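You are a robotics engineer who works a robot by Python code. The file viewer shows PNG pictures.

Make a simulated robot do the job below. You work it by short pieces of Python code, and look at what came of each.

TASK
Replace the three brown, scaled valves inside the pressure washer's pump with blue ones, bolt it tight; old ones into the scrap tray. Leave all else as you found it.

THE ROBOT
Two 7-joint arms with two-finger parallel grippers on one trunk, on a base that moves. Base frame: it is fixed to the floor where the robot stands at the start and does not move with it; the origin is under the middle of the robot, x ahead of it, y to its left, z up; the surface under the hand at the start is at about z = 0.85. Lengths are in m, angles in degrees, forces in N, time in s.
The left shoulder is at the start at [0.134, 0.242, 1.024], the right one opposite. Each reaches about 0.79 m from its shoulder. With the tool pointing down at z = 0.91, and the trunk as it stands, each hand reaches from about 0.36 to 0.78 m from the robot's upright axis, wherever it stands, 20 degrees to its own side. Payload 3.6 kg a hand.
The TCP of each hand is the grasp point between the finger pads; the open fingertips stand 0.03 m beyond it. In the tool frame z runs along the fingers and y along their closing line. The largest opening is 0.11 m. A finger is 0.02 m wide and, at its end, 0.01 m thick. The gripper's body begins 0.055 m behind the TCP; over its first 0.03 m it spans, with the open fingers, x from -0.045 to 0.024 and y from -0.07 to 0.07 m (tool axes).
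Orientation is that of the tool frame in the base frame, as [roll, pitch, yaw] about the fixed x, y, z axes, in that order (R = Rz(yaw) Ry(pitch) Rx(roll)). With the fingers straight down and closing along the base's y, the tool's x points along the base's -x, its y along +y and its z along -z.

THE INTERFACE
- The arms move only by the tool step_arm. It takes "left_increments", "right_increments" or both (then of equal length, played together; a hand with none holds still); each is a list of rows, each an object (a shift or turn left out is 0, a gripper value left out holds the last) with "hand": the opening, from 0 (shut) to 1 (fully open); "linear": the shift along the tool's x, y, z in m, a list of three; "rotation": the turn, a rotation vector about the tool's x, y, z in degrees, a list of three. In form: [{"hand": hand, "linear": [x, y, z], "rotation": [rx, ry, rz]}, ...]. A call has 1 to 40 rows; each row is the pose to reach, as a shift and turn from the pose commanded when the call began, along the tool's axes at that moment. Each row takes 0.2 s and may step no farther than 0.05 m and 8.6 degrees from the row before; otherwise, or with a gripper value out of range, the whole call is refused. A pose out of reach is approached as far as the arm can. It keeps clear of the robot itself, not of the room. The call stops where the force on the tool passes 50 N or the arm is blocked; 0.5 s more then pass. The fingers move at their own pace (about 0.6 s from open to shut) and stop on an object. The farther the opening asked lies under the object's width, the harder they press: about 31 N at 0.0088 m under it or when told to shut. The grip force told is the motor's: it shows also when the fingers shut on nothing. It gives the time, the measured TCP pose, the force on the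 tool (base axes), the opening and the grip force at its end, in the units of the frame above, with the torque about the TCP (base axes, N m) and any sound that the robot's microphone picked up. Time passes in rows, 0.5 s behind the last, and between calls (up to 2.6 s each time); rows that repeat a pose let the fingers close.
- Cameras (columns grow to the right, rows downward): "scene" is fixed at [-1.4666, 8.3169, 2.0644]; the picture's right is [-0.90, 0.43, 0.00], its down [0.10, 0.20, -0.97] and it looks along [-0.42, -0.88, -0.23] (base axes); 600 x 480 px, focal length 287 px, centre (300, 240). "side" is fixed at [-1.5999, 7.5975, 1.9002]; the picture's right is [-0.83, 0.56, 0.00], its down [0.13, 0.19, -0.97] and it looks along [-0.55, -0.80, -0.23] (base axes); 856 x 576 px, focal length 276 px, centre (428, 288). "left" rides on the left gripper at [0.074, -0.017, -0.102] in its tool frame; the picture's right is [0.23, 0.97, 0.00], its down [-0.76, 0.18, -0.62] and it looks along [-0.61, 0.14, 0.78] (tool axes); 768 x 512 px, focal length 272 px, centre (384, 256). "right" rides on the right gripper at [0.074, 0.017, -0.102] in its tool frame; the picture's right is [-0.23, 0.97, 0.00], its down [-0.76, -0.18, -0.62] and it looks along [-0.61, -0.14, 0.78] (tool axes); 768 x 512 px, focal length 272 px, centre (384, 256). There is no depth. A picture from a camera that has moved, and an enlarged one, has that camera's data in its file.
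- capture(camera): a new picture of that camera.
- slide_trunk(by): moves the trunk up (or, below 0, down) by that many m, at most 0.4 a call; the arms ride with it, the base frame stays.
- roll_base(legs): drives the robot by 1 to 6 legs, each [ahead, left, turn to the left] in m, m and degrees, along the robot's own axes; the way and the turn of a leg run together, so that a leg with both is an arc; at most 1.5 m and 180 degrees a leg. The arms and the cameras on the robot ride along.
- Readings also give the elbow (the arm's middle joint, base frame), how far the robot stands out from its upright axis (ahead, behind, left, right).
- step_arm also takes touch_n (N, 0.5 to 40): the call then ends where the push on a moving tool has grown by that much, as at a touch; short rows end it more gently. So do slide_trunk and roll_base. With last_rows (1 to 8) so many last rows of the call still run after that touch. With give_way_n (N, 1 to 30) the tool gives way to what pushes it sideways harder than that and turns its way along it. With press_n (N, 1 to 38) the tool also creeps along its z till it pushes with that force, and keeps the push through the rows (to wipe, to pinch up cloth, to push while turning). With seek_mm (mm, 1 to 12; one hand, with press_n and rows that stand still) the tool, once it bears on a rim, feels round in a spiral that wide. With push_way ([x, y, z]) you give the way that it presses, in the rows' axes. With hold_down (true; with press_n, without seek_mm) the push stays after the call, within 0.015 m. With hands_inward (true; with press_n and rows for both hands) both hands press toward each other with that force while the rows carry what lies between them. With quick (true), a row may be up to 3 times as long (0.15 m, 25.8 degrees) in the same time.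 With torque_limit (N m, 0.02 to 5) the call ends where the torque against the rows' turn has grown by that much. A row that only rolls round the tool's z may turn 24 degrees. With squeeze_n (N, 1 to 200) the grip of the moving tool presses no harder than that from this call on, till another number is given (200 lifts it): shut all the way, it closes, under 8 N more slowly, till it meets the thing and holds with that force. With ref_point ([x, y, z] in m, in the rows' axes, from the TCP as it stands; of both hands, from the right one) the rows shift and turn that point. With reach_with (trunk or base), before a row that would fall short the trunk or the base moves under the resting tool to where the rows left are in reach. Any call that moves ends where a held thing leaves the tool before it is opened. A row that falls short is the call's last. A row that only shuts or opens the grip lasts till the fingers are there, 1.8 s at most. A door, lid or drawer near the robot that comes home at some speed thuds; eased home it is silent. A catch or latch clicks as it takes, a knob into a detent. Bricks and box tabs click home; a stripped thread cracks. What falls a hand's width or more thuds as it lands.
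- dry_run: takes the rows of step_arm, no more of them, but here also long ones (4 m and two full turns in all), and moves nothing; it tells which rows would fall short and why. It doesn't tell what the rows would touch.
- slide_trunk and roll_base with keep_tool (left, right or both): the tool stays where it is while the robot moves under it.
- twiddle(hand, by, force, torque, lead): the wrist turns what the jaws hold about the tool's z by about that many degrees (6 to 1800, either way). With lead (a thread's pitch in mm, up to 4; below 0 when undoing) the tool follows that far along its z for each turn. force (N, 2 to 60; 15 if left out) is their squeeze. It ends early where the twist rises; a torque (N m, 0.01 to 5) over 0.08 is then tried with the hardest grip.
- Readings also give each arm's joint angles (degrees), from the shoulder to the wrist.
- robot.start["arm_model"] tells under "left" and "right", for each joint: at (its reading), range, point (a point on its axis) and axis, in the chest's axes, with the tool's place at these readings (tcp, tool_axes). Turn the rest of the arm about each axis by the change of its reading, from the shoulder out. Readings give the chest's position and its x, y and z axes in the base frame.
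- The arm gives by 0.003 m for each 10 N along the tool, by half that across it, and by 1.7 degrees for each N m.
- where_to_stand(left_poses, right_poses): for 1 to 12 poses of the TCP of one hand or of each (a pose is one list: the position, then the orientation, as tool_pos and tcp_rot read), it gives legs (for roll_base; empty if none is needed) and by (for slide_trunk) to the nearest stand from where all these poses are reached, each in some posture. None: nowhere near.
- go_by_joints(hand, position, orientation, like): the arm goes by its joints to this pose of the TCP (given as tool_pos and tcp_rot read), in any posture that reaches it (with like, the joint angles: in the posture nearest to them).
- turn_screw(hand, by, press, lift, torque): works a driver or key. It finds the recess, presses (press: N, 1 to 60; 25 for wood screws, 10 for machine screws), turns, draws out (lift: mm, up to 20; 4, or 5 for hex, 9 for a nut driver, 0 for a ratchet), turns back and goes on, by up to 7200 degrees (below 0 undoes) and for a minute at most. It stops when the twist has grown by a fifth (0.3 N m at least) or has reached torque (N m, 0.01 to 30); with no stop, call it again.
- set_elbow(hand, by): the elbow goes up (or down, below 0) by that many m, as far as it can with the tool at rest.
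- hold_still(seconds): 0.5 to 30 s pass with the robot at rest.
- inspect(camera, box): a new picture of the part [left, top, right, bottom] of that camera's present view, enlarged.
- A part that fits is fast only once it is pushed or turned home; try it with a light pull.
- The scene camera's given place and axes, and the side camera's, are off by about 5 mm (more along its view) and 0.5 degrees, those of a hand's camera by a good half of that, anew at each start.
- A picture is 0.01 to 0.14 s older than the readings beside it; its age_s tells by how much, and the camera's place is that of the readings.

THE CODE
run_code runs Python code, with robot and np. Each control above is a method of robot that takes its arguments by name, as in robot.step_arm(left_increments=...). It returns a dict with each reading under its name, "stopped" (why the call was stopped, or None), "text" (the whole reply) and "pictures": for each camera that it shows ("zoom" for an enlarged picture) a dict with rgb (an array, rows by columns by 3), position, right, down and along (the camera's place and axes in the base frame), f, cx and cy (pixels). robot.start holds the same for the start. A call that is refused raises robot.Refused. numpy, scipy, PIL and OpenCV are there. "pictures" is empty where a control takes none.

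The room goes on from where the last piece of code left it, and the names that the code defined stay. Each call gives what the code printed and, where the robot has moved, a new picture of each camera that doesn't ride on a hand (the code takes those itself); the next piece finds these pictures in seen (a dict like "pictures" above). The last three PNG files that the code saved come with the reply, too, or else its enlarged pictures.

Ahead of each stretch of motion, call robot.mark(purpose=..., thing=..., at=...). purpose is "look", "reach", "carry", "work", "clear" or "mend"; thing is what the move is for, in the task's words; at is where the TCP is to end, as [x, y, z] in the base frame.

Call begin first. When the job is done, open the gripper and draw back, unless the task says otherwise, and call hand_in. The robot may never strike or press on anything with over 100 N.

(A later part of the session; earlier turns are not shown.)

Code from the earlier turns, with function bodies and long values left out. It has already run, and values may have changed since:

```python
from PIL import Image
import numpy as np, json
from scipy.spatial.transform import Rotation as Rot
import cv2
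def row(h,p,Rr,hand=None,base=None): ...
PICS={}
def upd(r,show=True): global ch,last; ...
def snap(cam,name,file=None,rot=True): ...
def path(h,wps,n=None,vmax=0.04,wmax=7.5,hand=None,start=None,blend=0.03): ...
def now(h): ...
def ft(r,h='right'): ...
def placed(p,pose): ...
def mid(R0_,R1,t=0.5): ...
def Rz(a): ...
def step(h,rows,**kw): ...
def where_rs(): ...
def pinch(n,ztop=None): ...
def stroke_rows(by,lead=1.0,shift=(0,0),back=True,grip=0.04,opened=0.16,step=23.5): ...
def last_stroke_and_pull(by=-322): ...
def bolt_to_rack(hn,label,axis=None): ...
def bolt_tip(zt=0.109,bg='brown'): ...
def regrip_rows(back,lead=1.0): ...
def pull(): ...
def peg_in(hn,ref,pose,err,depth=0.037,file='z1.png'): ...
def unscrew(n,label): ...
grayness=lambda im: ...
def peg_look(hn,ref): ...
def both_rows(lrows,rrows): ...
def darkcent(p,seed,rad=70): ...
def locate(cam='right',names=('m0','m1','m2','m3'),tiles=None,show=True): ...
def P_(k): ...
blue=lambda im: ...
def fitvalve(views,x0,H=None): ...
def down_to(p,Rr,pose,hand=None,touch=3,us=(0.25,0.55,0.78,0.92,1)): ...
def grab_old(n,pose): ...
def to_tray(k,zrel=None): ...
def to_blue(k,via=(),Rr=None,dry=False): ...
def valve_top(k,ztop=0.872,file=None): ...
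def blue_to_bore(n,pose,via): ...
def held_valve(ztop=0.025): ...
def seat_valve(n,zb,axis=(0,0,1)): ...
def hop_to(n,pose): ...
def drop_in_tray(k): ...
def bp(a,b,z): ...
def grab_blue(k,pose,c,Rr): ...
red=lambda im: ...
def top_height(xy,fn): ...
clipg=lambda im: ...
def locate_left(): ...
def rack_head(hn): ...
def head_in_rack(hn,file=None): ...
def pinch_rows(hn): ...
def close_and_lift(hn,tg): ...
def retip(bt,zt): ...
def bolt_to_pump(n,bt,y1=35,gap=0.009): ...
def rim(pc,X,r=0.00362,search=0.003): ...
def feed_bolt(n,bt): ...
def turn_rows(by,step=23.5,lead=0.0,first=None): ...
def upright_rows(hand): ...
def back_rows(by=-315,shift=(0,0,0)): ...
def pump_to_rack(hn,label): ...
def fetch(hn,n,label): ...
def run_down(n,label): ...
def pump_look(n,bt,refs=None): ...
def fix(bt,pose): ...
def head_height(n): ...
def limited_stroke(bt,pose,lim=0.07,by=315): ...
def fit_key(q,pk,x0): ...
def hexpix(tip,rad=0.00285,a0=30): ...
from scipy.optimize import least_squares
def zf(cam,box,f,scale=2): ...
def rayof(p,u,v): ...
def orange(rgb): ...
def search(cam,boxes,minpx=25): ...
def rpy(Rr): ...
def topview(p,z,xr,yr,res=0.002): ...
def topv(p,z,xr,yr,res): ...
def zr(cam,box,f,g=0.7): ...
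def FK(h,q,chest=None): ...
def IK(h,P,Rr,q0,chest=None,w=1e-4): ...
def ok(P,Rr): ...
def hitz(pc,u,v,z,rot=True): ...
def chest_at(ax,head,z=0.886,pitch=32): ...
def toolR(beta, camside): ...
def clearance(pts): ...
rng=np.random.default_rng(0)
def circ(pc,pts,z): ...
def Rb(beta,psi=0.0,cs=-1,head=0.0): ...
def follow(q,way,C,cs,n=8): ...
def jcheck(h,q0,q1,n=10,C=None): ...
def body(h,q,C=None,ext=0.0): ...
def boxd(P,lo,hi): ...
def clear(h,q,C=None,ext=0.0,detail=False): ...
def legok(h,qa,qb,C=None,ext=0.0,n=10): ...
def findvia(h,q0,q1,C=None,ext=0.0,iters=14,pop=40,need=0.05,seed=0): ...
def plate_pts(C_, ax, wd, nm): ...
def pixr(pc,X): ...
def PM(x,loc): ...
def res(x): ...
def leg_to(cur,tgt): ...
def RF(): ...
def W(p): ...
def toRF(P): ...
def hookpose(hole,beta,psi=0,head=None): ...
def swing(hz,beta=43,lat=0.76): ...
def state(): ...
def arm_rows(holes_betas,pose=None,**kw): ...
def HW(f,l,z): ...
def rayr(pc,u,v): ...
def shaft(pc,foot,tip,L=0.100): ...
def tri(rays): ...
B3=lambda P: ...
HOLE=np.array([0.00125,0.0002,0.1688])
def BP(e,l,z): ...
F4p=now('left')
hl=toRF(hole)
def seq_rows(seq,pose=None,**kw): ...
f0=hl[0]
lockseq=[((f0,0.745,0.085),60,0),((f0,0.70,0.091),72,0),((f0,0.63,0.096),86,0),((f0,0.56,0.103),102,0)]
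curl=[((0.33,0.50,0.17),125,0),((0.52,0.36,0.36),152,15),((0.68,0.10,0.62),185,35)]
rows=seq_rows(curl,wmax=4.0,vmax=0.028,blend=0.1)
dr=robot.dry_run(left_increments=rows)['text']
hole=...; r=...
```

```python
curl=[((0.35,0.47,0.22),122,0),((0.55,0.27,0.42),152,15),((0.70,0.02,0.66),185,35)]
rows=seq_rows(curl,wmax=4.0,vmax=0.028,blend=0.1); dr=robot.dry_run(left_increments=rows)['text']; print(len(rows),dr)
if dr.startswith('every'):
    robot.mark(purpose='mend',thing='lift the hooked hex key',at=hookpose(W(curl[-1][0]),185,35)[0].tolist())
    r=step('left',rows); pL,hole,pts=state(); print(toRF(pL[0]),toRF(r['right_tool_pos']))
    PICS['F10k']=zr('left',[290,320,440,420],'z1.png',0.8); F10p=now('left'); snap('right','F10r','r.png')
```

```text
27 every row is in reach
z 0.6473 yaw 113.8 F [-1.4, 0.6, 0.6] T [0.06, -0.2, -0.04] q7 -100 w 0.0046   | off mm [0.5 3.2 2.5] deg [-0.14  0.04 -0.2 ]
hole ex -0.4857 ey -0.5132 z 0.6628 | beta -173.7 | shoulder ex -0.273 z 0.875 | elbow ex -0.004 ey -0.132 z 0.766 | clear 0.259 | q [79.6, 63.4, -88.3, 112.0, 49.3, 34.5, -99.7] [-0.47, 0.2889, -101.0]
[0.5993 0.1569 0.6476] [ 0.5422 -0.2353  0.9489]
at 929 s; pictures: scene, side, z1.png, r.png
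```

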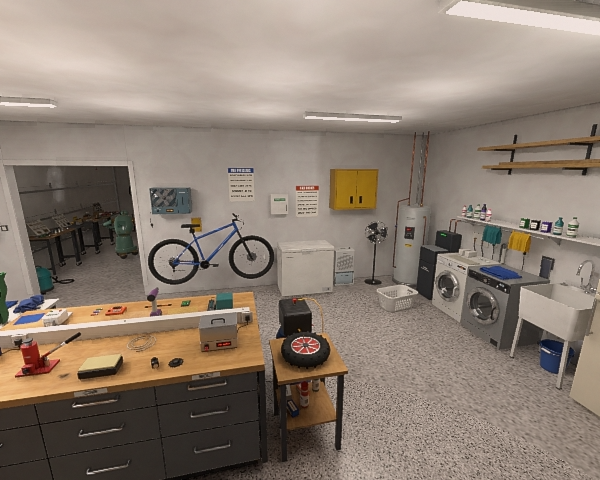

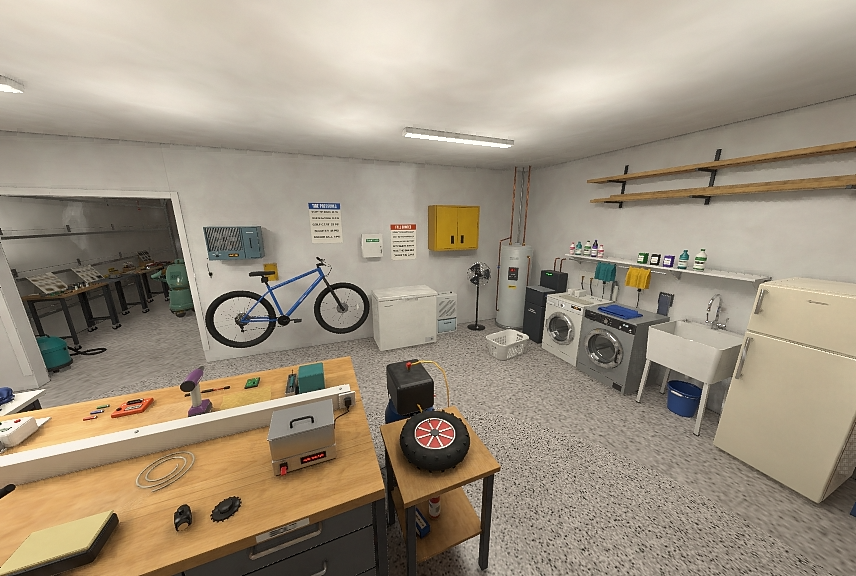

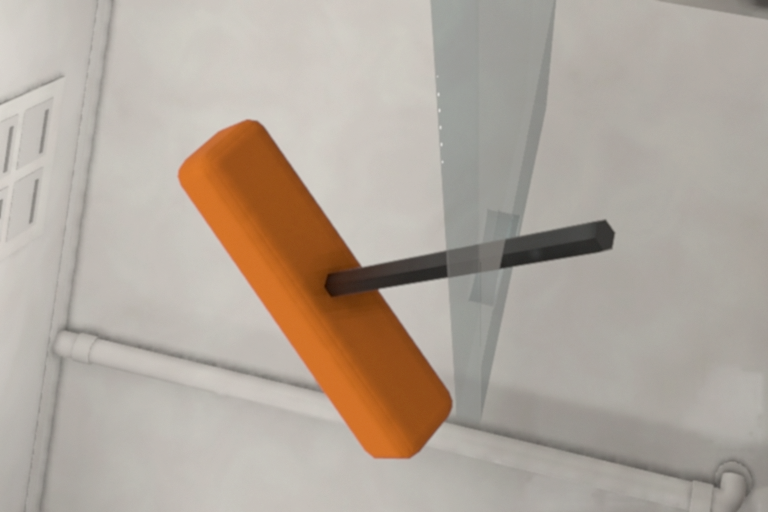

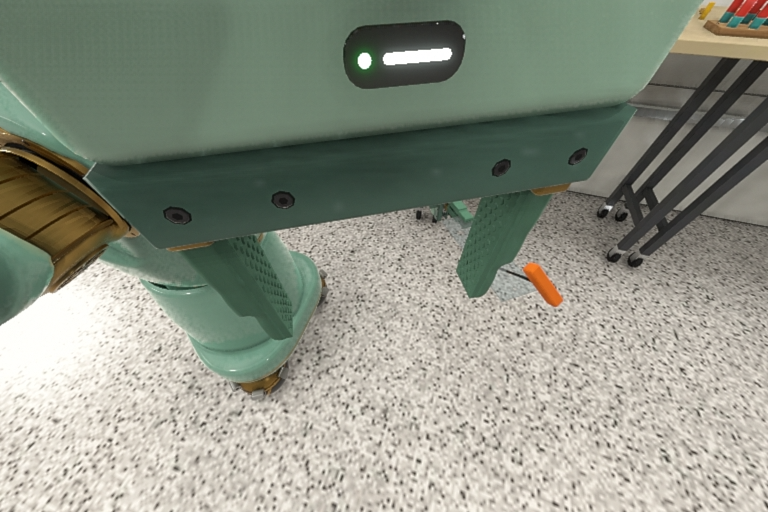

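```python
PICS['F10rk']=zr('right',[480,240,585,320],'z1.png',0.9); F10pr=now('right')
pcl=placed(PICS['F10k'],F10p); pcr=placed(PICS['F10rk'],F10pr)
def keybox(x):   # x: handle centre (3), rotvec (3); key frame: z along the shaft to the tip, y along the handle
    return x[:3],Rot.from_rotvec(x[3:6]).as_matrix()
from scipy.spatial import ConvexHull
sph=np.array([v for v in rng.normal(size=(120,3))]); sph/=np.linalg.norm(sph,axis=1)[:,None]
def projN(pc,X):
    P=X-np.array(pc['position']); w=P@np.array(pc['along']); return np.c_[pc['cx']+pc['f']*(P@np.array(pc['right']))/w,pc['cy']+pc['f']*(P@np.array(pc['down']))/w]
ANG=np.radians(np.arange(0,360,7.5)); DIRS=np.c_[np.cos(ANG),np.sin(ANG)]
def omask(pc):
    a=np.asarray(pc['rgb']).astype(float); s=(a[...,0]-a[...,2])/(a[...,0]+5); m=((s>0.5)&(a[...,1]<0.62*a[...,0])).astype(np.uint8)
    n,l,st,ce=cv2.connectedComponentsWithStats(m); k=1+st[1:,4].argmax(); v,u=np.nonzero(l==k); return np.c_[u,v]+0.5
def support_model(pc,C_,Rk,dims):
    hx,hy,hz,rr=dims; cs=np.array([[a*(hx-rr),b*(hy-rr),c*(hz-rr)] for a in(-1,1) for b in(-1,1) for c in(-1,1)])
    X=(cs[:,None]+sph[None]*rr).reshape(-1,3)@Rk.T+C_; return (projN(pc,X)@DIRS.T).max(0)
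# handle size from the picture of the key standing on the floor
pc3=placed(PICS['F4k'],F4p); S3=(omask(pc3)@DIRS.T).max(0)
def rs(x):
    Rk=Rot.from_euler('z',x[2],degrees=True).as_matrix(); C_=np.array([x[0],x[1],x[5]+x[7]])
    out=list(support_model(pc3,C_,Rk,(x[3],x[4],x[5],x[6]))-S3); out+=list(3*(pixr(pc3,C_+[0,0,x[5]])-(203,267)))+list(3*(pixr(pc3,C_+[0,0,x[8]])-(490,257))); out.append((x[4]-0.0398)*2e4); return out
s=least_squares(rs,[0.64,-0.177,34,0.009,0.04,0.009,0.003,0,0.109],x_scale=[1e-3,1e-3,1,1e-3,1e-3,1e-3,1e-3,1e-3,1e-3]); print(np.round(s.x,4),np.abs(s.fun).max())
KD=s.x[[3,4,5,6]]; KL=s.x[8]
```

```text
[ 0.6376 -0.1765 34.8632  0.0123  0.0398  0.0081  0.007   0.008   0.1043] 18.030752740128776
at 929 s; pictures: z1.png
```

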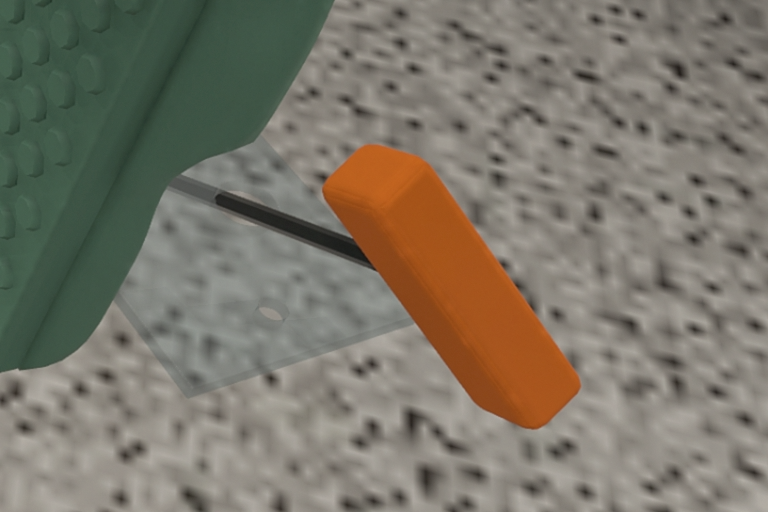

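```python
def fitkey(views,pts,x0,dims0=(0.009,0.04,0.009,0.003),free=True):
    S=[(omask(pc)@DIRS.T).max(0) for pc in views]
    def rs(x):
        C_,Rk=keybox(x); dims=np.array(dims0)+(x[6:10] if free else 0); out=[]
        for pc,s_ in zip(views,S): out+=list((support_model(pc,C_,Rk,dims)-s_)*1600/pc['f'])
        for pc,zk,uv in pts: out+=list(3*(pixr(pc,C_+Rk[:,2]*(dims[2] if zk=='foot' else 0.1083))-uv)*1600/pc['f'])
        out+=list(x[6:10]*3e3); return out
    s=least_squares(rs,np.r_[x0,0,0,0,0],x_scale=[1e-3]*3+[0.02]*3+[1e-3]*4,loss='soft_l1'); return s
T,Rl=F10p; hw=T+Rl@HOLE; zk=Rl@np.array([0,-np.cos(np.radians(56)),-np.sin(np.radians(56))]); best=None
for an in (0,45,90,135):
    yk=np.cross(zk,Rl[:,0]); Rk=np.c_[np.cross(yk,zk),yk,zk]@Rot.from_euler('z',an,degrees=True).as_matrix()
    s=fitkey([pcl,pcr],[(pcl,'foot',(333,285)),(pcl,'tip',(606,236))],np.r_[hw-zk*0.074,Rot.from_matrix(Rk).as_rotvec()])
    if best is None or s.cost<best.cost: best=s
Ck,Rk=keybox(best.x); print(best.cost,np.abs(best.fun).max(),'dims',np.array((0.009,0.04,0.009,0.003))+best.x[6:10])
KinL=(Rl.T@(Ck-T),Rl.T@Rk); print(KinL); 
u=(0-KinL[0][1])/KinL[1][1,2]; print('crosses plate at',KinL[0]+u*KinL[1][:,2],'u',u)
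```

```text
30.68121008684399 2.7524562214997834 dims [0.0085 0.0395 0.0095 0.0032]
(array([0.0001, 0.0394, 0.2305]), array([[-0.8621, -0.5064,  0.0163],
       [-0.4297,  0.7137, -0.5531],
       [ 0.2685, -0.4839, -0.8329]]))
crosses plate at [0.0013 0.     0.1712] u 0.07118684267034495
at 929 s; pictures: none, as the robot has not moved
```

```python
robot.mark(purpose='mend',thing='carry the hooked hex key back over the bench',at=[0.45,0.12,1.11])
r=upd(robot.slide_trunk(by=0.284),False); print(r.get('stopped'),r['chest position'],toRF(r['left_tool_pos']),toRF(r['right_tool_pos']),r['left_joint angles'],r['right_joint angles'])
pL=now('left'); hd=RF()[2]
TLr=np.array([0.435,0.04,1.125]); RLn=Rb(187,8,-1,hd)
rows=path('left',[(W((0.52,0.11,1.07)),mid(pL[1],RLn,0.5)),(W(TLr),RLn)],start=pL,vmax=0.025,wmax=4,blend=0.08); dr=robot.dry_run(left_increments=rows)['text']; print(len(rows),dr)
print('handle',toRF(W(TLr)+RLn@KinL[0]))
PICS['F11k']=zr('left',[290,320,440,420],'z1.png',0.8)
```

```text
None [-0.4798, 0.2325, 1.1698] [0.6006 0.1574 0.9314] [ 0.543  -0.2355  1.2315] [52.7, 44.9, -65.7, 82.0, 2.8, 33.8, -52.2] [136.7, 31.2, -105.9, 68.5, -111.8, 133.5, 47.5]
14 every row is in reach
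handle [ 0.4663 -0.1818  1.1922]
at 933 s; pictures: scene, side, z1.png
```

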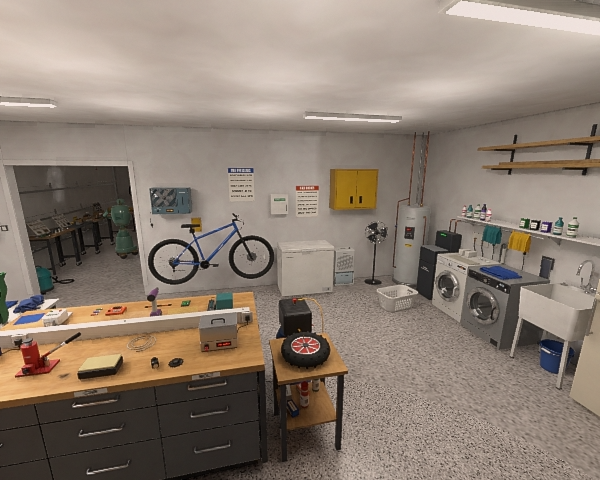

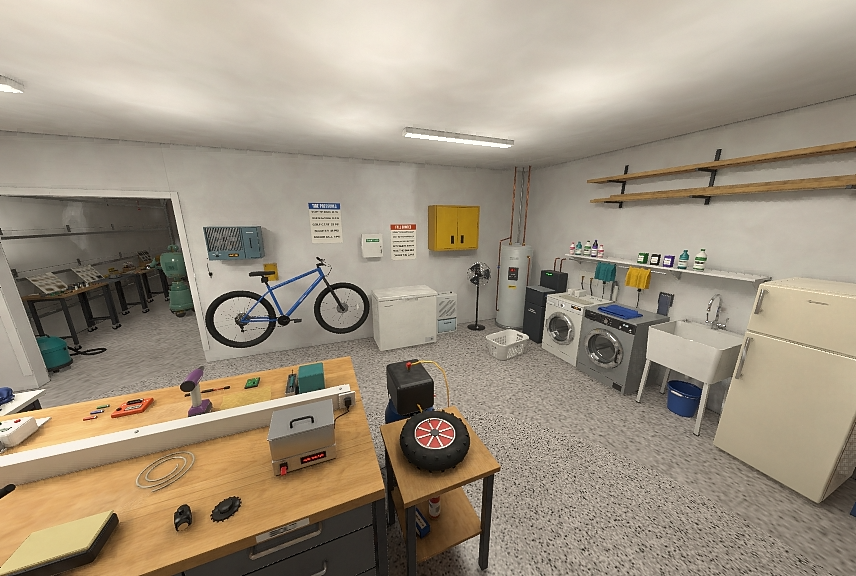

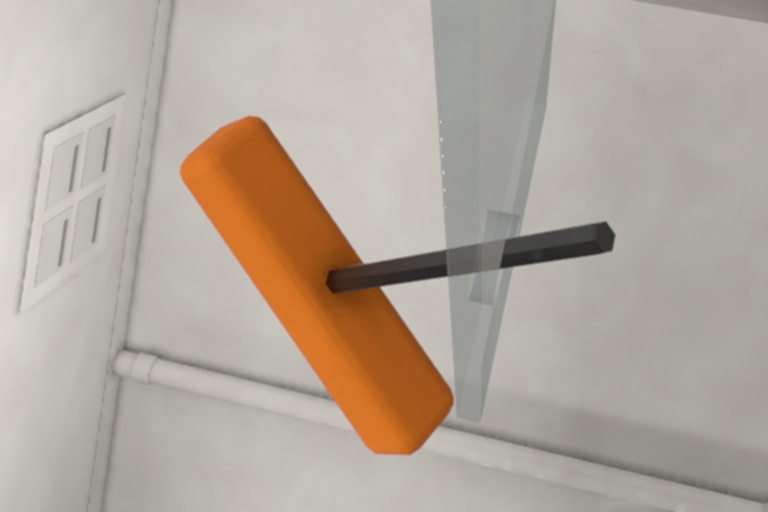

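```python
TLr=np.array([0.44,0.08,1.115]); RLn=Rb(187,8,-1,hd); pL=now('left'); pR=now('right')
Ck=W(TLr)+RLn@KinL[0]; Rk=RLn@KinL[1]
RG=Rk if (Rk[:,0]@RF()[1][:,0])>0 else Rk@np.diag([-1,-1,1.]); print('tool x in robot axes',RF()[1].T@RG[:,0],'z',RF()[1].T@RG[:,2]); FLIP=not np.allclose(RG,Rk)
pre=Ck-RG[:,2]*0.085; print(toRF(pre))
n=15
rowsL=path('left',[(W((0.52,0.125,1.06)),mid(pL[1],RLn,0.5)),(W(TLr),RLn)],start=pL,vmax=0.025,wmax=4,blend=0.08,n=n)
rowsR=path('right',[(pre,RG)],start=pR,hand=0.92,n=n-3); rowsR+=[rowsR[-1]]*3
dr=robot.dry_run(left_increments=rowsL,right_increments=rowsR)['text']; print(dr)
if dr.startswith('every'):
    r=upd(robot.step_arm(left_increments=rowsL,right_increments=rowsR),False); print(ft(r,'left')); print(ft(r)); print(r['left_joint angles'],r['right_joint angles'],toRF(r['left_elbow']),toRF(r['right_elbow']))
    snap('right','F12r','r.png'); PICS['F12k']=zr('left',[290,320,440,420],'z1.png',0.8)
    cur=r['robot x, y, heading']; m1=[-0.19,0.125,0.0]; legs=[leg_to(cur,m1),leg_to(m1,[0.012,0.102,0.0])]; print(legs)
```

```text
tool x in robot axes [0.8094 0.4357 0.3938] z [-0.0895  0.7542 -0.6505]
[ 0.4789 -0.2059  1.2375]
every row is in reach
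Traceback (most recent call last):
  File "code188", line 10, in <module>
    r=upd(robot.step_arm(left_increments=rowsL,right_increments=rowsR),False); print(ft(r,'left')); print(ft(r)); print(r['left_joint angles'],r['right_joint angles'],toRF(r['left_elbow']),toRF(r['right_elbow']))
          ~~~~~~~~~~~~~~^^^^^^^^^^^^^^^^^^^^^^^^^^^^^^^^^^^^^^^^^^^^^^
Refused: row 2 steps farther than a row can; nothing moved
at 933 s; pictures: scene, side
```

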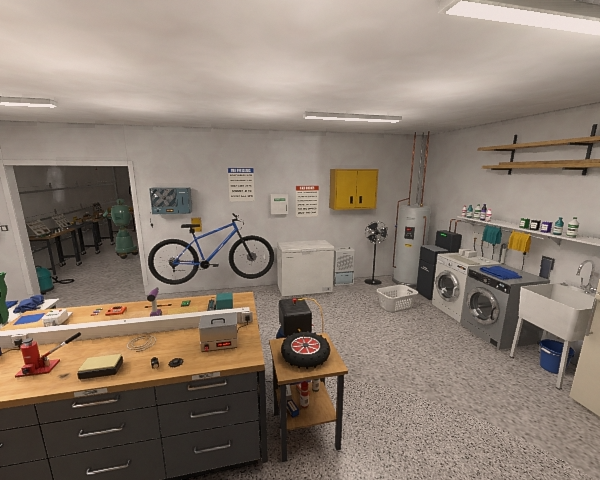

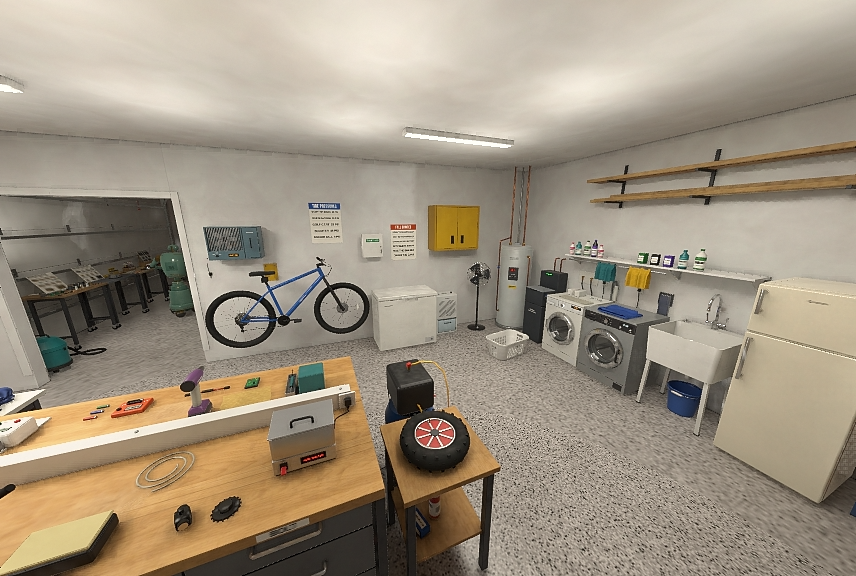

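```python
rowsR=path('right',[(pre,RG)],start=pR,hand=0.92); n=max(16,len(rowsR)+1); print(len(rowsR)); rowsR+=[rowsR[-1]]*(n-len(rowsR))
rowsL=path('left',[(W((0.52,0.125,1.06)),mid(pL[1],RLn,0.5)),(W(TLr),RLn)],start=pL,vmax=0.025,wmax=4,blend=0.08,n=n)
dr=robot.dry_run(left_increments=rowsL,right_increments=rowsR)['text']; print(dr)
if dr.startswith('every'):
    r=upd(robot.step_arm(left_increments=rowsL,right_increments=rowsR),False); print(ft(r,'left')); print(ft(r)); print(r['left_joint angles'],r['right_joint angles'],toRF(r['left_elbow']),toRF(r['right_elbow']))
    snap('right','F12r','r.png'); PICS['F12k']=zr('left',[290,320,440,420],'z1.png',0.8)
    cur=r['robot x, y, heading']; m1=[-0.19,0.125,0.0]; legs=[leg_to(cur,m1),leg_to(m1,[0.012,0.102,0.0])]; print(legs)
```

```text
16
every row is in reach
z 1.1172 yaw 87.5 F [0.4, -0.6, 0.1] T [-0.02, -0.22, -0.03] q7 -24 w 0.0046  
z 1.2383 yaw 107.1 F [-0.9, 0.4, -0.3] T [0.0, -0.02, -0.01] q7 -25 w 0.1014  
[75.7, 60.4, -76.5, 121.7, -1.5, 26.2, -24.2] [112.9, 54.5, -73.4, 87.8, -74.6, 106.8, -25.3] [0.244  0.5005 1.103 ] [ 0.2732 -0.4747  1.2198]
[[0.3478976403647337, 0.12770589759996523, 101.0], [0.202, -0.023000000000000007, 0.0]]
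at 937 s; pictures: scene, side, r.png, z1.png
```

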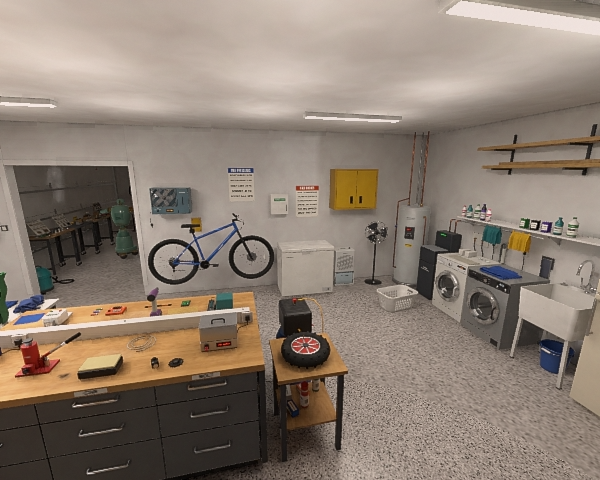

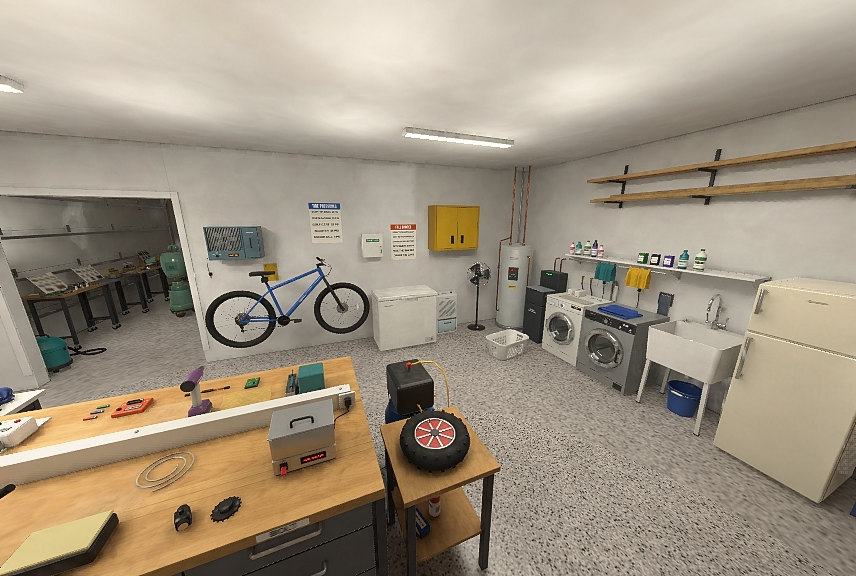

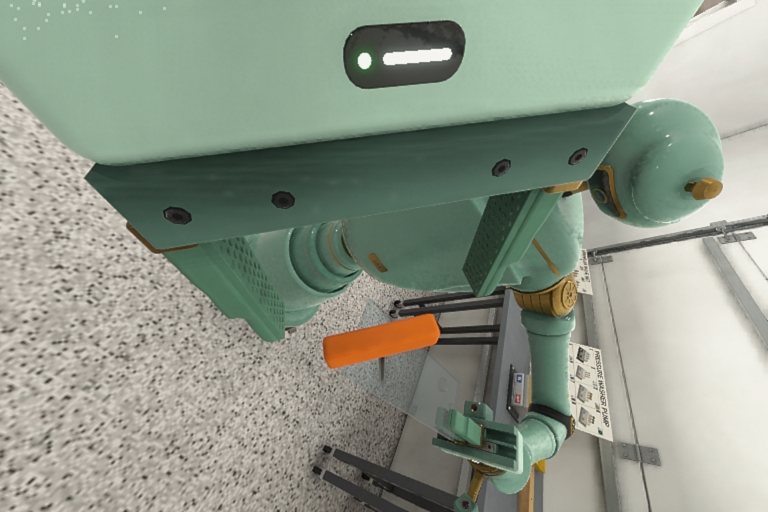

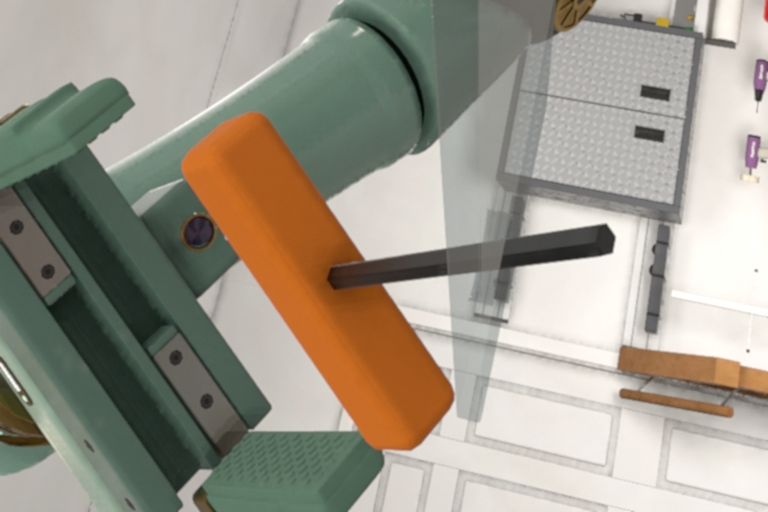

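```python
r=upd(robot.roll_base(legs=[legs[0]],touch_n=6),False); print(r.get('stopped'),r['robot x, y, heading'])
cur=r['robot x, y, heading']; l2=leg_to(cur,[0.012,0.102,0.0]); print(l2)
if not r.get('stopped'):
    r=upd(robot.roll_base(legs=[l2],touch_n=6),False); print(r.get('stopped'),r['robot x, y, heading'],r['left_tool_pos'],r['right_tool_pos'])
PICS['F13k']=zr('left',[290,320,440,420],'z1.png',0.8); F13p=now('left')
PICS['F13r']=zr('right',[305,295,455,395],'z2.png',0.8); F13pr=now('right'); snap('right','tmp','r.png')
```

```text
None [-0.1865, 0.1272, 1.4]
[0.19818224761722514, -0.027623881177869528, -1.4000000000000057]
None [0.0072, 0.1102, -0.2] [0.4513, 0.1813, 1.1168] [0.4883, -0.1022, 1.2392]
at 968 s; pictures: scene, side, z1.png, z2.png, r.png
```

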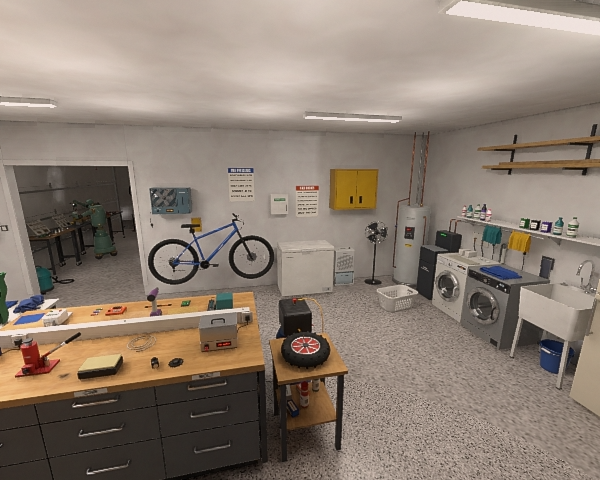

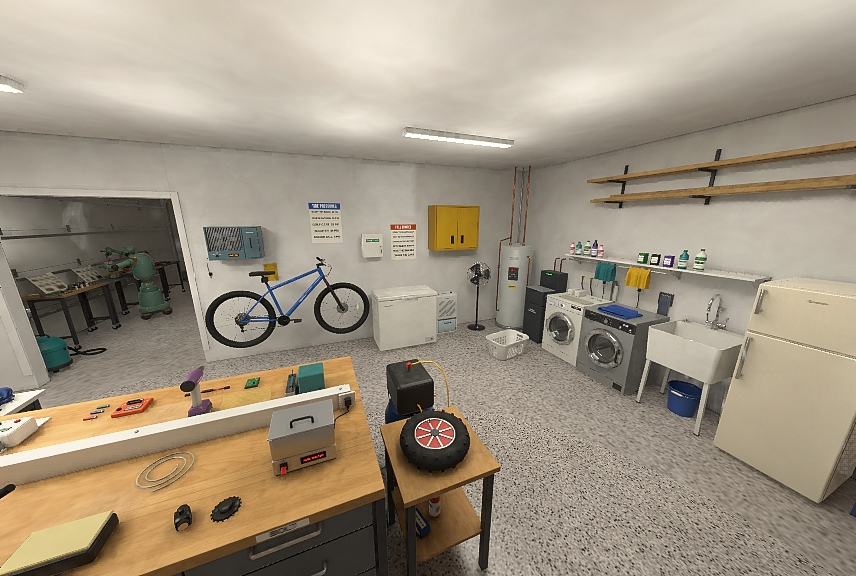

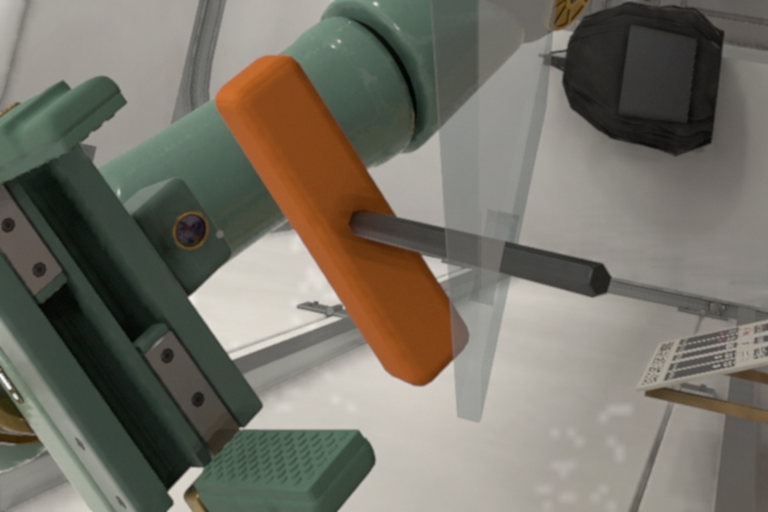

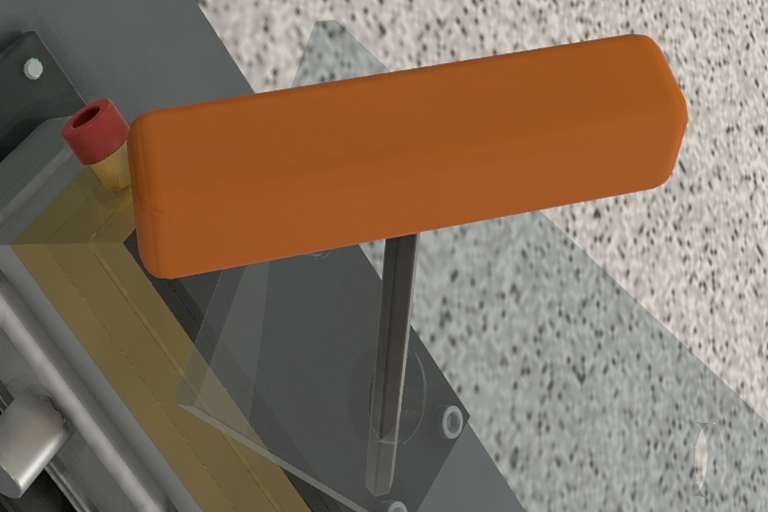

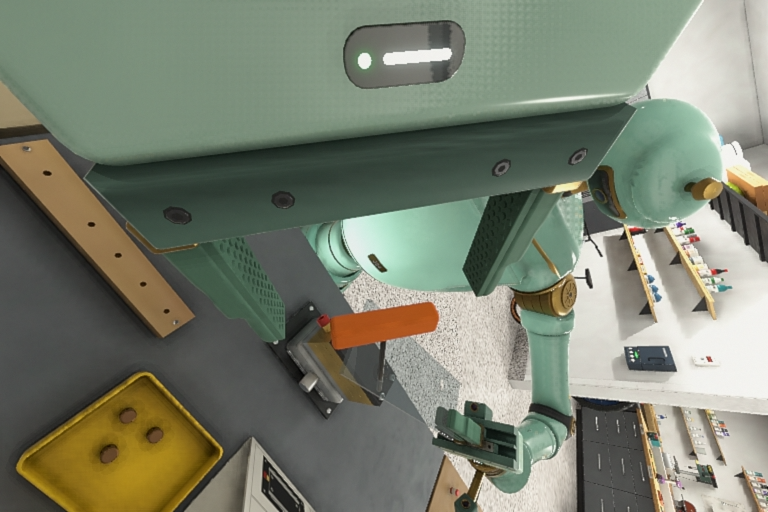

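```python
PICS['F13k2']=zr('left',[290,320,440,420],'z1.png',0.8)
pcl=placed(PICS['F13k2'],F13p); pcr=placed(PICS['F13r'],F13pr); T,Rl=F13p
x0=np.r_[T+Rl@KinL[0],Rot.from_matrix(Rl@KinL[1]).as_rotvec()]
s=fitkey([pcl,pcr],[(pcl,'foot',(356,222)),(pcl,'tip',(599,279)),(pcr,'tip',(379,487))],x0,dims0=(0.0085,0.0395,0.0095,0.0032))
Ck,Rk=keybox(s.x); print(s.cost,np.abs(s.fun).max(),s.x[6:]*1e3,np.round(s.fun[-13:-4],1))
KinL2=(Rl.T@(Ck-T),Rl.T@Rk); print(KinL2)
RG=Rk@np.diag([-1,-1,1.]) if FLIP else Rk
print('in right tool',F13pr[1].T@(Ck-F13pr[0]),Rot.from_matrix(F13pr[1].T@RG).as_rotvec(degrees=True))
# finger clearance to the plate
for wd in (0.04,0.048):
    P=np.array([Ck+RG@np.array([a,sg*(wd+b),c]) for sg in(-1,1) for a in np.linspace(-0.01,0.01,5) for b in (0,0.005,0.01) for c in np.linspace(-0.05,0.03,17)])
    L=(P-T)@Rl; print(wd,boxd(L,[-0.0475,-0.0025,0.004],[0.0205,0.0025,0.2145]).min())
```

```text
850.3047235686464 54.828587223543984 [ 1.2662  1.0041 -0.2511  1.1957] [-15.7 -33.3 -49.9   2.7  -0.2  -0.8   3.2 -27.3 -26. ]
(array([-0.0154,  0.0378,  0.229 ]), array([[-0.8568, -0.4648,  0.2234],
       [-0.5059,  0.6735, -0.539 ],
       [ 0.1001, -0.5748, -0.8121]]))
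in right tool [-0.0124 -0.0036  0.0857] [-5.711  10.2384  1.3688]
0.04 0.012130662234240974
0.048 0.017101539369948453
at 968 s; pictures: z1.png
```

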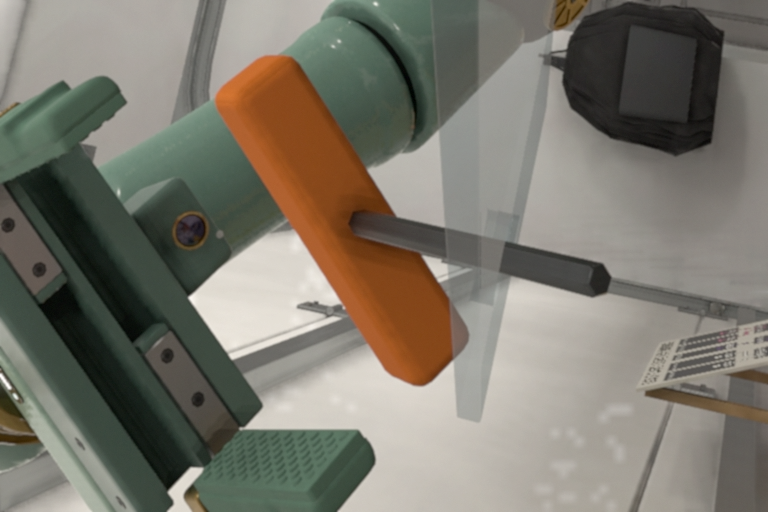

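```python
def fitkey2(vs,pts,x0,dims0=(0.0087,0.0397,0.0093,0.003),off=True):
    S=[]
    for pc,outl in vs:
        H_,W_=np.asarray(pc['rgb']).shape[:2]; S.append(((np.array([W_,H_])-outl)@DIRS.T).max(0))
    def rs(x):
        C_,Rk=keybox(x); dims=np.array(dims0)+x[6:10]; out=[]; dd=lambda pc:(x[10:13] if pc['cam']=='left' else 0)
        for (pc,_),s_ in zip(vs,S): out+=list((support_model(pc,C_+dd(pc),Rk,dims)-s_)*1600/pc['f'])
        for pc,zk,uv in pts: out+=list(3*(pixr(pc,C_+dd(pc)+Rk[:,2]*(dims[2] if zk=='foot' else 0.1083))-uv)*1600/pc['f'])
        out+=list(x[6:10]*5e3)+list(x[10:13]*3e3); return out
    return least_squares(rs,np.r_[x0,np.zeros(7)],x_scale=[1e-3]*3+[0.02]*3+[1e-3]*7,loss='soft_l1')
def outline(pc,poly=None,extra=()):
    a=np.asarray(Image.fromarray(np.asarray(pc['rgb']).astype(np.uint8)).rotate(180)); h=cv2.cvtColor(a,cv2.COLOR_RGB2HSV)
    m=((h[...,0]>=7)&(h[...,0]<=15)&(h[...,1]>185)).astype(np.uint8); m=cv2.morphologyEx(m,cv2.MORPH_OPEN,np.ones((5,5),np.uint8))
    n,l,st,ce=cv2.connectedComponentsWithStats(m); v,u=np.nonzero(l==1+st[1:,4].argmax()); P=np.c_[u,v]+0.5
    return np.vstack([P,np.array(extra).reshape(-1,2)])
oL=outline(pcl,extra=[(468,333),(467,342),(462,352),(466,326)]); oR=outline(pcr)
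s=fitkey2([(pcl,oL),(pcr,oR)],[(pcl,'foot',(356,222)),(pcl,'tip',(599,279)),(pcr,'tip',(379,487))],s.x[:6])
Ck,Rk=keybox(s.x); print(s.cost,np.abs(s.fun).max(),np.round(s.x[6:]*1e3,2),np.round(s.fun[-13:-7],1))
RG=Rk@np.diag([-1,-1,1.]) if FLIP else Rk
print('in right tool',F13pr[1].T@(Ck-F13pr[0]),Rot.from_matrix(F13pr[1].T@RG).as_rotvec(degrees=True))
im=np.ascontiguousarray(np.asarray(Image.fromarray(np.asarray(pcr['rgb']).astype(np.uint8)).rotate(180)))
hx,hy,hz,rr=np.array((0.0087,0.0397,0.0093,0.003))+s.x[6:10]; cs=np.array([[a*(hx-rr),b*(hy-rr),c*(hz-rr)] for a in(-1,1) for b in(-1,1) for c in(-1,1)])
U=np.array([768,512])-projN(pcr,(cs[:,None]+sph[None]*rr).reshape(-1,3)@Rk.T+Ck); cv2.polylines(im,[U[ConvexHull(U).vertices].round().astype(np.int32)],True,(0,255,255),1)
cv2.line(im,tuple(pixr(pcr,Ck+Rk[:,2]*0.02).round().astype(int).tolist()),tuple(pixr(pcr,Ck+Rk[:,2]*0.1083).round().astype(int).tolist()),(0,255,255),1); Image.fromarray(im).save('z1.png')
```

```text
42.2291832677093 7.94107444496721 [-0.14 -0.31  0.1   0.36 -0.15 -1.24 -0.92] [ 7.9 -2.2  0.6  4.   2.3 -0.5]
in right tool [-0.0114 -0.0048  0.0868] [-5.7893 10.3647 -0.4414]
Traceback (most recent call last):
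  File "code192", line 23, in <module>
    U=np.array([768,512])-projN(pcr,(cs[:,None]+sph[None]*rr).reshape(-1,3)@Rk.T+Ck); cv2.polylines(im,[U[ConvexHull(U).vertices].round().astype(np.int32)],True,(0,255,255),1)
                                                                                      ~~~~~~~~~~~~~^^^^^^^^^^^^^^^^^^^^^^^^^^^^^^^^^^^^^^^^^^^^^^^^^^^^^^^^^^^^^^^^^^^^^^^^^^^^
cv2.error: OpenCV(4.12.0) :-1: error: (-5:Bad argument) in function 'polylines'
> Overload resolution failed:
>  - img marked as output argument, but provided NumPy array marked as readonly
>  - Expected Ptr<cv::UMat> for argument 'img'
at 968 s; pictures: none, as the robot has not moved
```

```python
pR=now('right'); T,R0_=pR
robot.mark(purpose='mend',thing='take the hex key off the plate',at=Ck.tolist())
rows=[]
for u,a in ((0.15,0.35),(0.36,0.75),(0.56,1),(0.76,1),(0.92,1),(1,1)):
    lat=(T-Ck)-RG[:,2]*((T-Ck)@RG[:,2]); P=Ck+RG[:,2]*((T-Ck)@RG[:,2])*(1-u)+lat*(1-a)
    rows.append(row('right',P,mid(R0_,RG,a),0.92,base=pR))
dr=robot.dry_run(right_increments=rows)['text']; print(dr)
if dr.startswith('every'):
    r=step('right',rows,touch_n=3)
    PICS['F14k']=zr('left',[290,290,440,420],'z1.png',0.8); F14p=now('left')
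    PICS['F14r']=zr('right',[250,205,520,385],'z2.png',0.8); F14pr=now('right')
    print(F14pr[1].T@(Ck-F14pr[0]),Rot.from_matrix(F14pr[1].T@RG).as_rotvec(degrees=True))
```

```text
every row is in reach
z 1.1805 yaw -159.8 F [0.1, -0.3, 0.3] T [0.01, -0.03, 0.01] q7 0 w 0.1014   | off mm [ 0.7  0.6 -0.9] deg [ 0.28 -0.03  0.12]
[-0.0003 -0.0006 -0.0011] [-0.2807 -0.1092  0.0697]
at 972 s; pictures: scene, side, z1.png, z2.png
```

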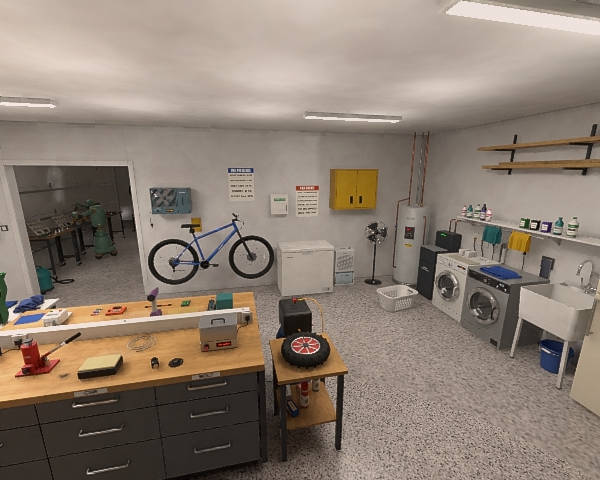

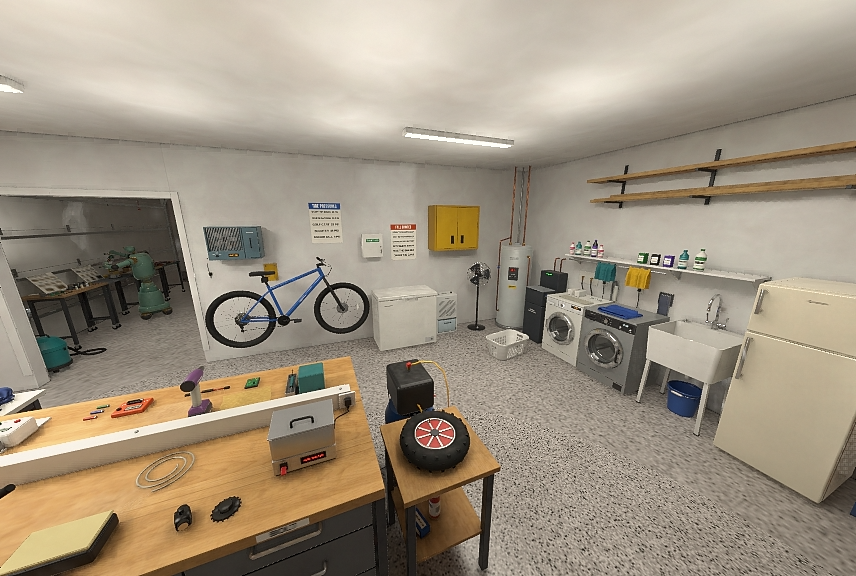

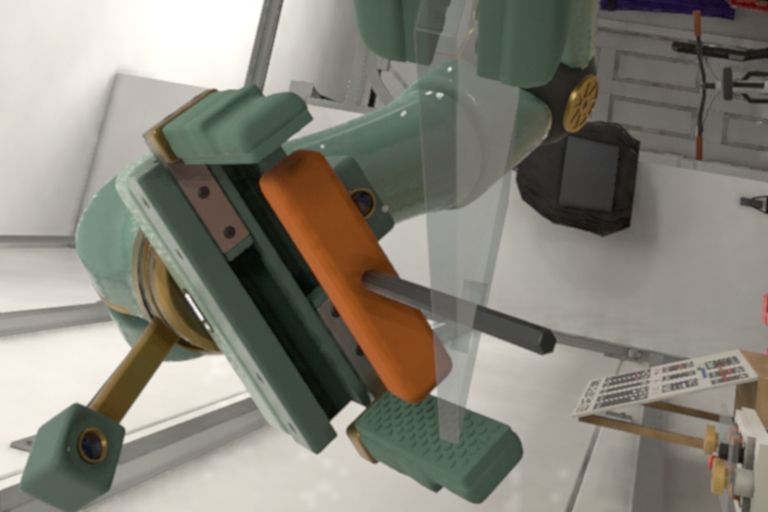

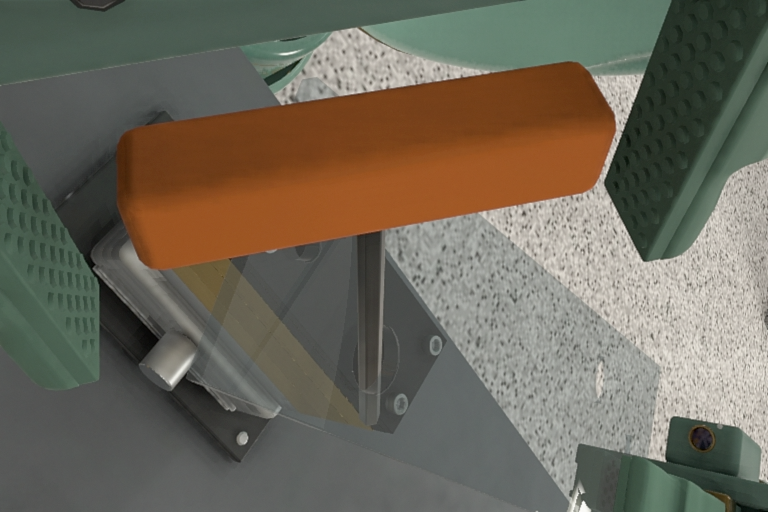

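```python
pcr=placed(PICS['F14r'],F14pr); pcl=placed(PICS['F14k'],F14p)
s=fitkey2([(pcr,outline(pcr))],[(pcr,'tip',(369,419)),(pcl,'foot',(369,279)),(pcl,'tip',(545,340))],np.r_[Ck,Rot.from_matrix(Rk).as_rotvec()])
Ck,Rk=keybox(s.x); RG=Rk@np.diag([-1,-1,1.]) if FLIP else Rk
e=F14pr[1].T@(Ck-F14pr[0]); w=Rot.from_matrix(F14pr[1].T@RG).as_rotvec(degrees=True); print(s.cost,np.round(s.x[6:]*1e3,2),e*1e3,w)
assert np.abs(e).max()<0.003 and np.abs(w).max()<3
rows=[{'linear':e.tolist(),'rotation':w.tolist(),'hand':0.8}]+[{'linear':e.tolist(),'rotation':w.tolist(),'hand':0.0}]*3
r=step('right',rows,squeeze_n=200); print(ft(r,'left'),r['right_grip_force'])
PICS['F15r']=zr('right',[250,205,520,385],'z2.png',0.8); PICS['F15k']=zr('left',[290,290,440,420],'z1.png',0.8)
```

```text
46.69523138630028 [-0.28 -0.57  0.28  0.42 -0.32 -2.76 -0.07] [-3.9354 -0.9172 -0.0983] [-1.6597  2.3293  0.063 ]
Traceback (most recent call last):
  File "code194", line 5, in <module>
    assert np.abs(e).max()<0.003 and np.abs(w).max()<3
           ^^^^^^^^^^^^^^^^^^^^^^^^^^^^^^^^^^^^^^^^^^^
AssertionError
at 972 s; pictures: none, as the robot has not moved
```

```python
e2=e+[-0.0007,0,0]
rows=[{'linear':e2.tolist(),'rotation':w.tolist(),'hand':0.8}]+[{'linear':e2.tolist(),'rotation':w.tolist(),'hand':0.0}]*3
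r=step('right',rows,squeeze_n=200); print(ft(r,'left'),r['right_grip_force'])
PICS['F15r']=zr('right',[250,205,520,385],'z2.png',0.8); PICS['F15k']=zr('left',[290,290,440,420],'z1.png',0.8); F15p=now('left'); F15pr=now('right')
```

```text
z 1.1784 yaw -161.4 F [-0.3, 2.5, 0.9] T [0.11, -0.01, 0.03] q7 4 w 0.0793   | off mm [ 0.2  0.4 -0.1] deg [-0.06  0.05  0.18]
z 1.1164 yaw -171.6 F [-1.1, -2.4, 0.4] T [0.35, 0.03, -0.03] q7 -23 w 0.0046   31.3
at 973 s; pictures: scene, side, z2.png, z1.png
```

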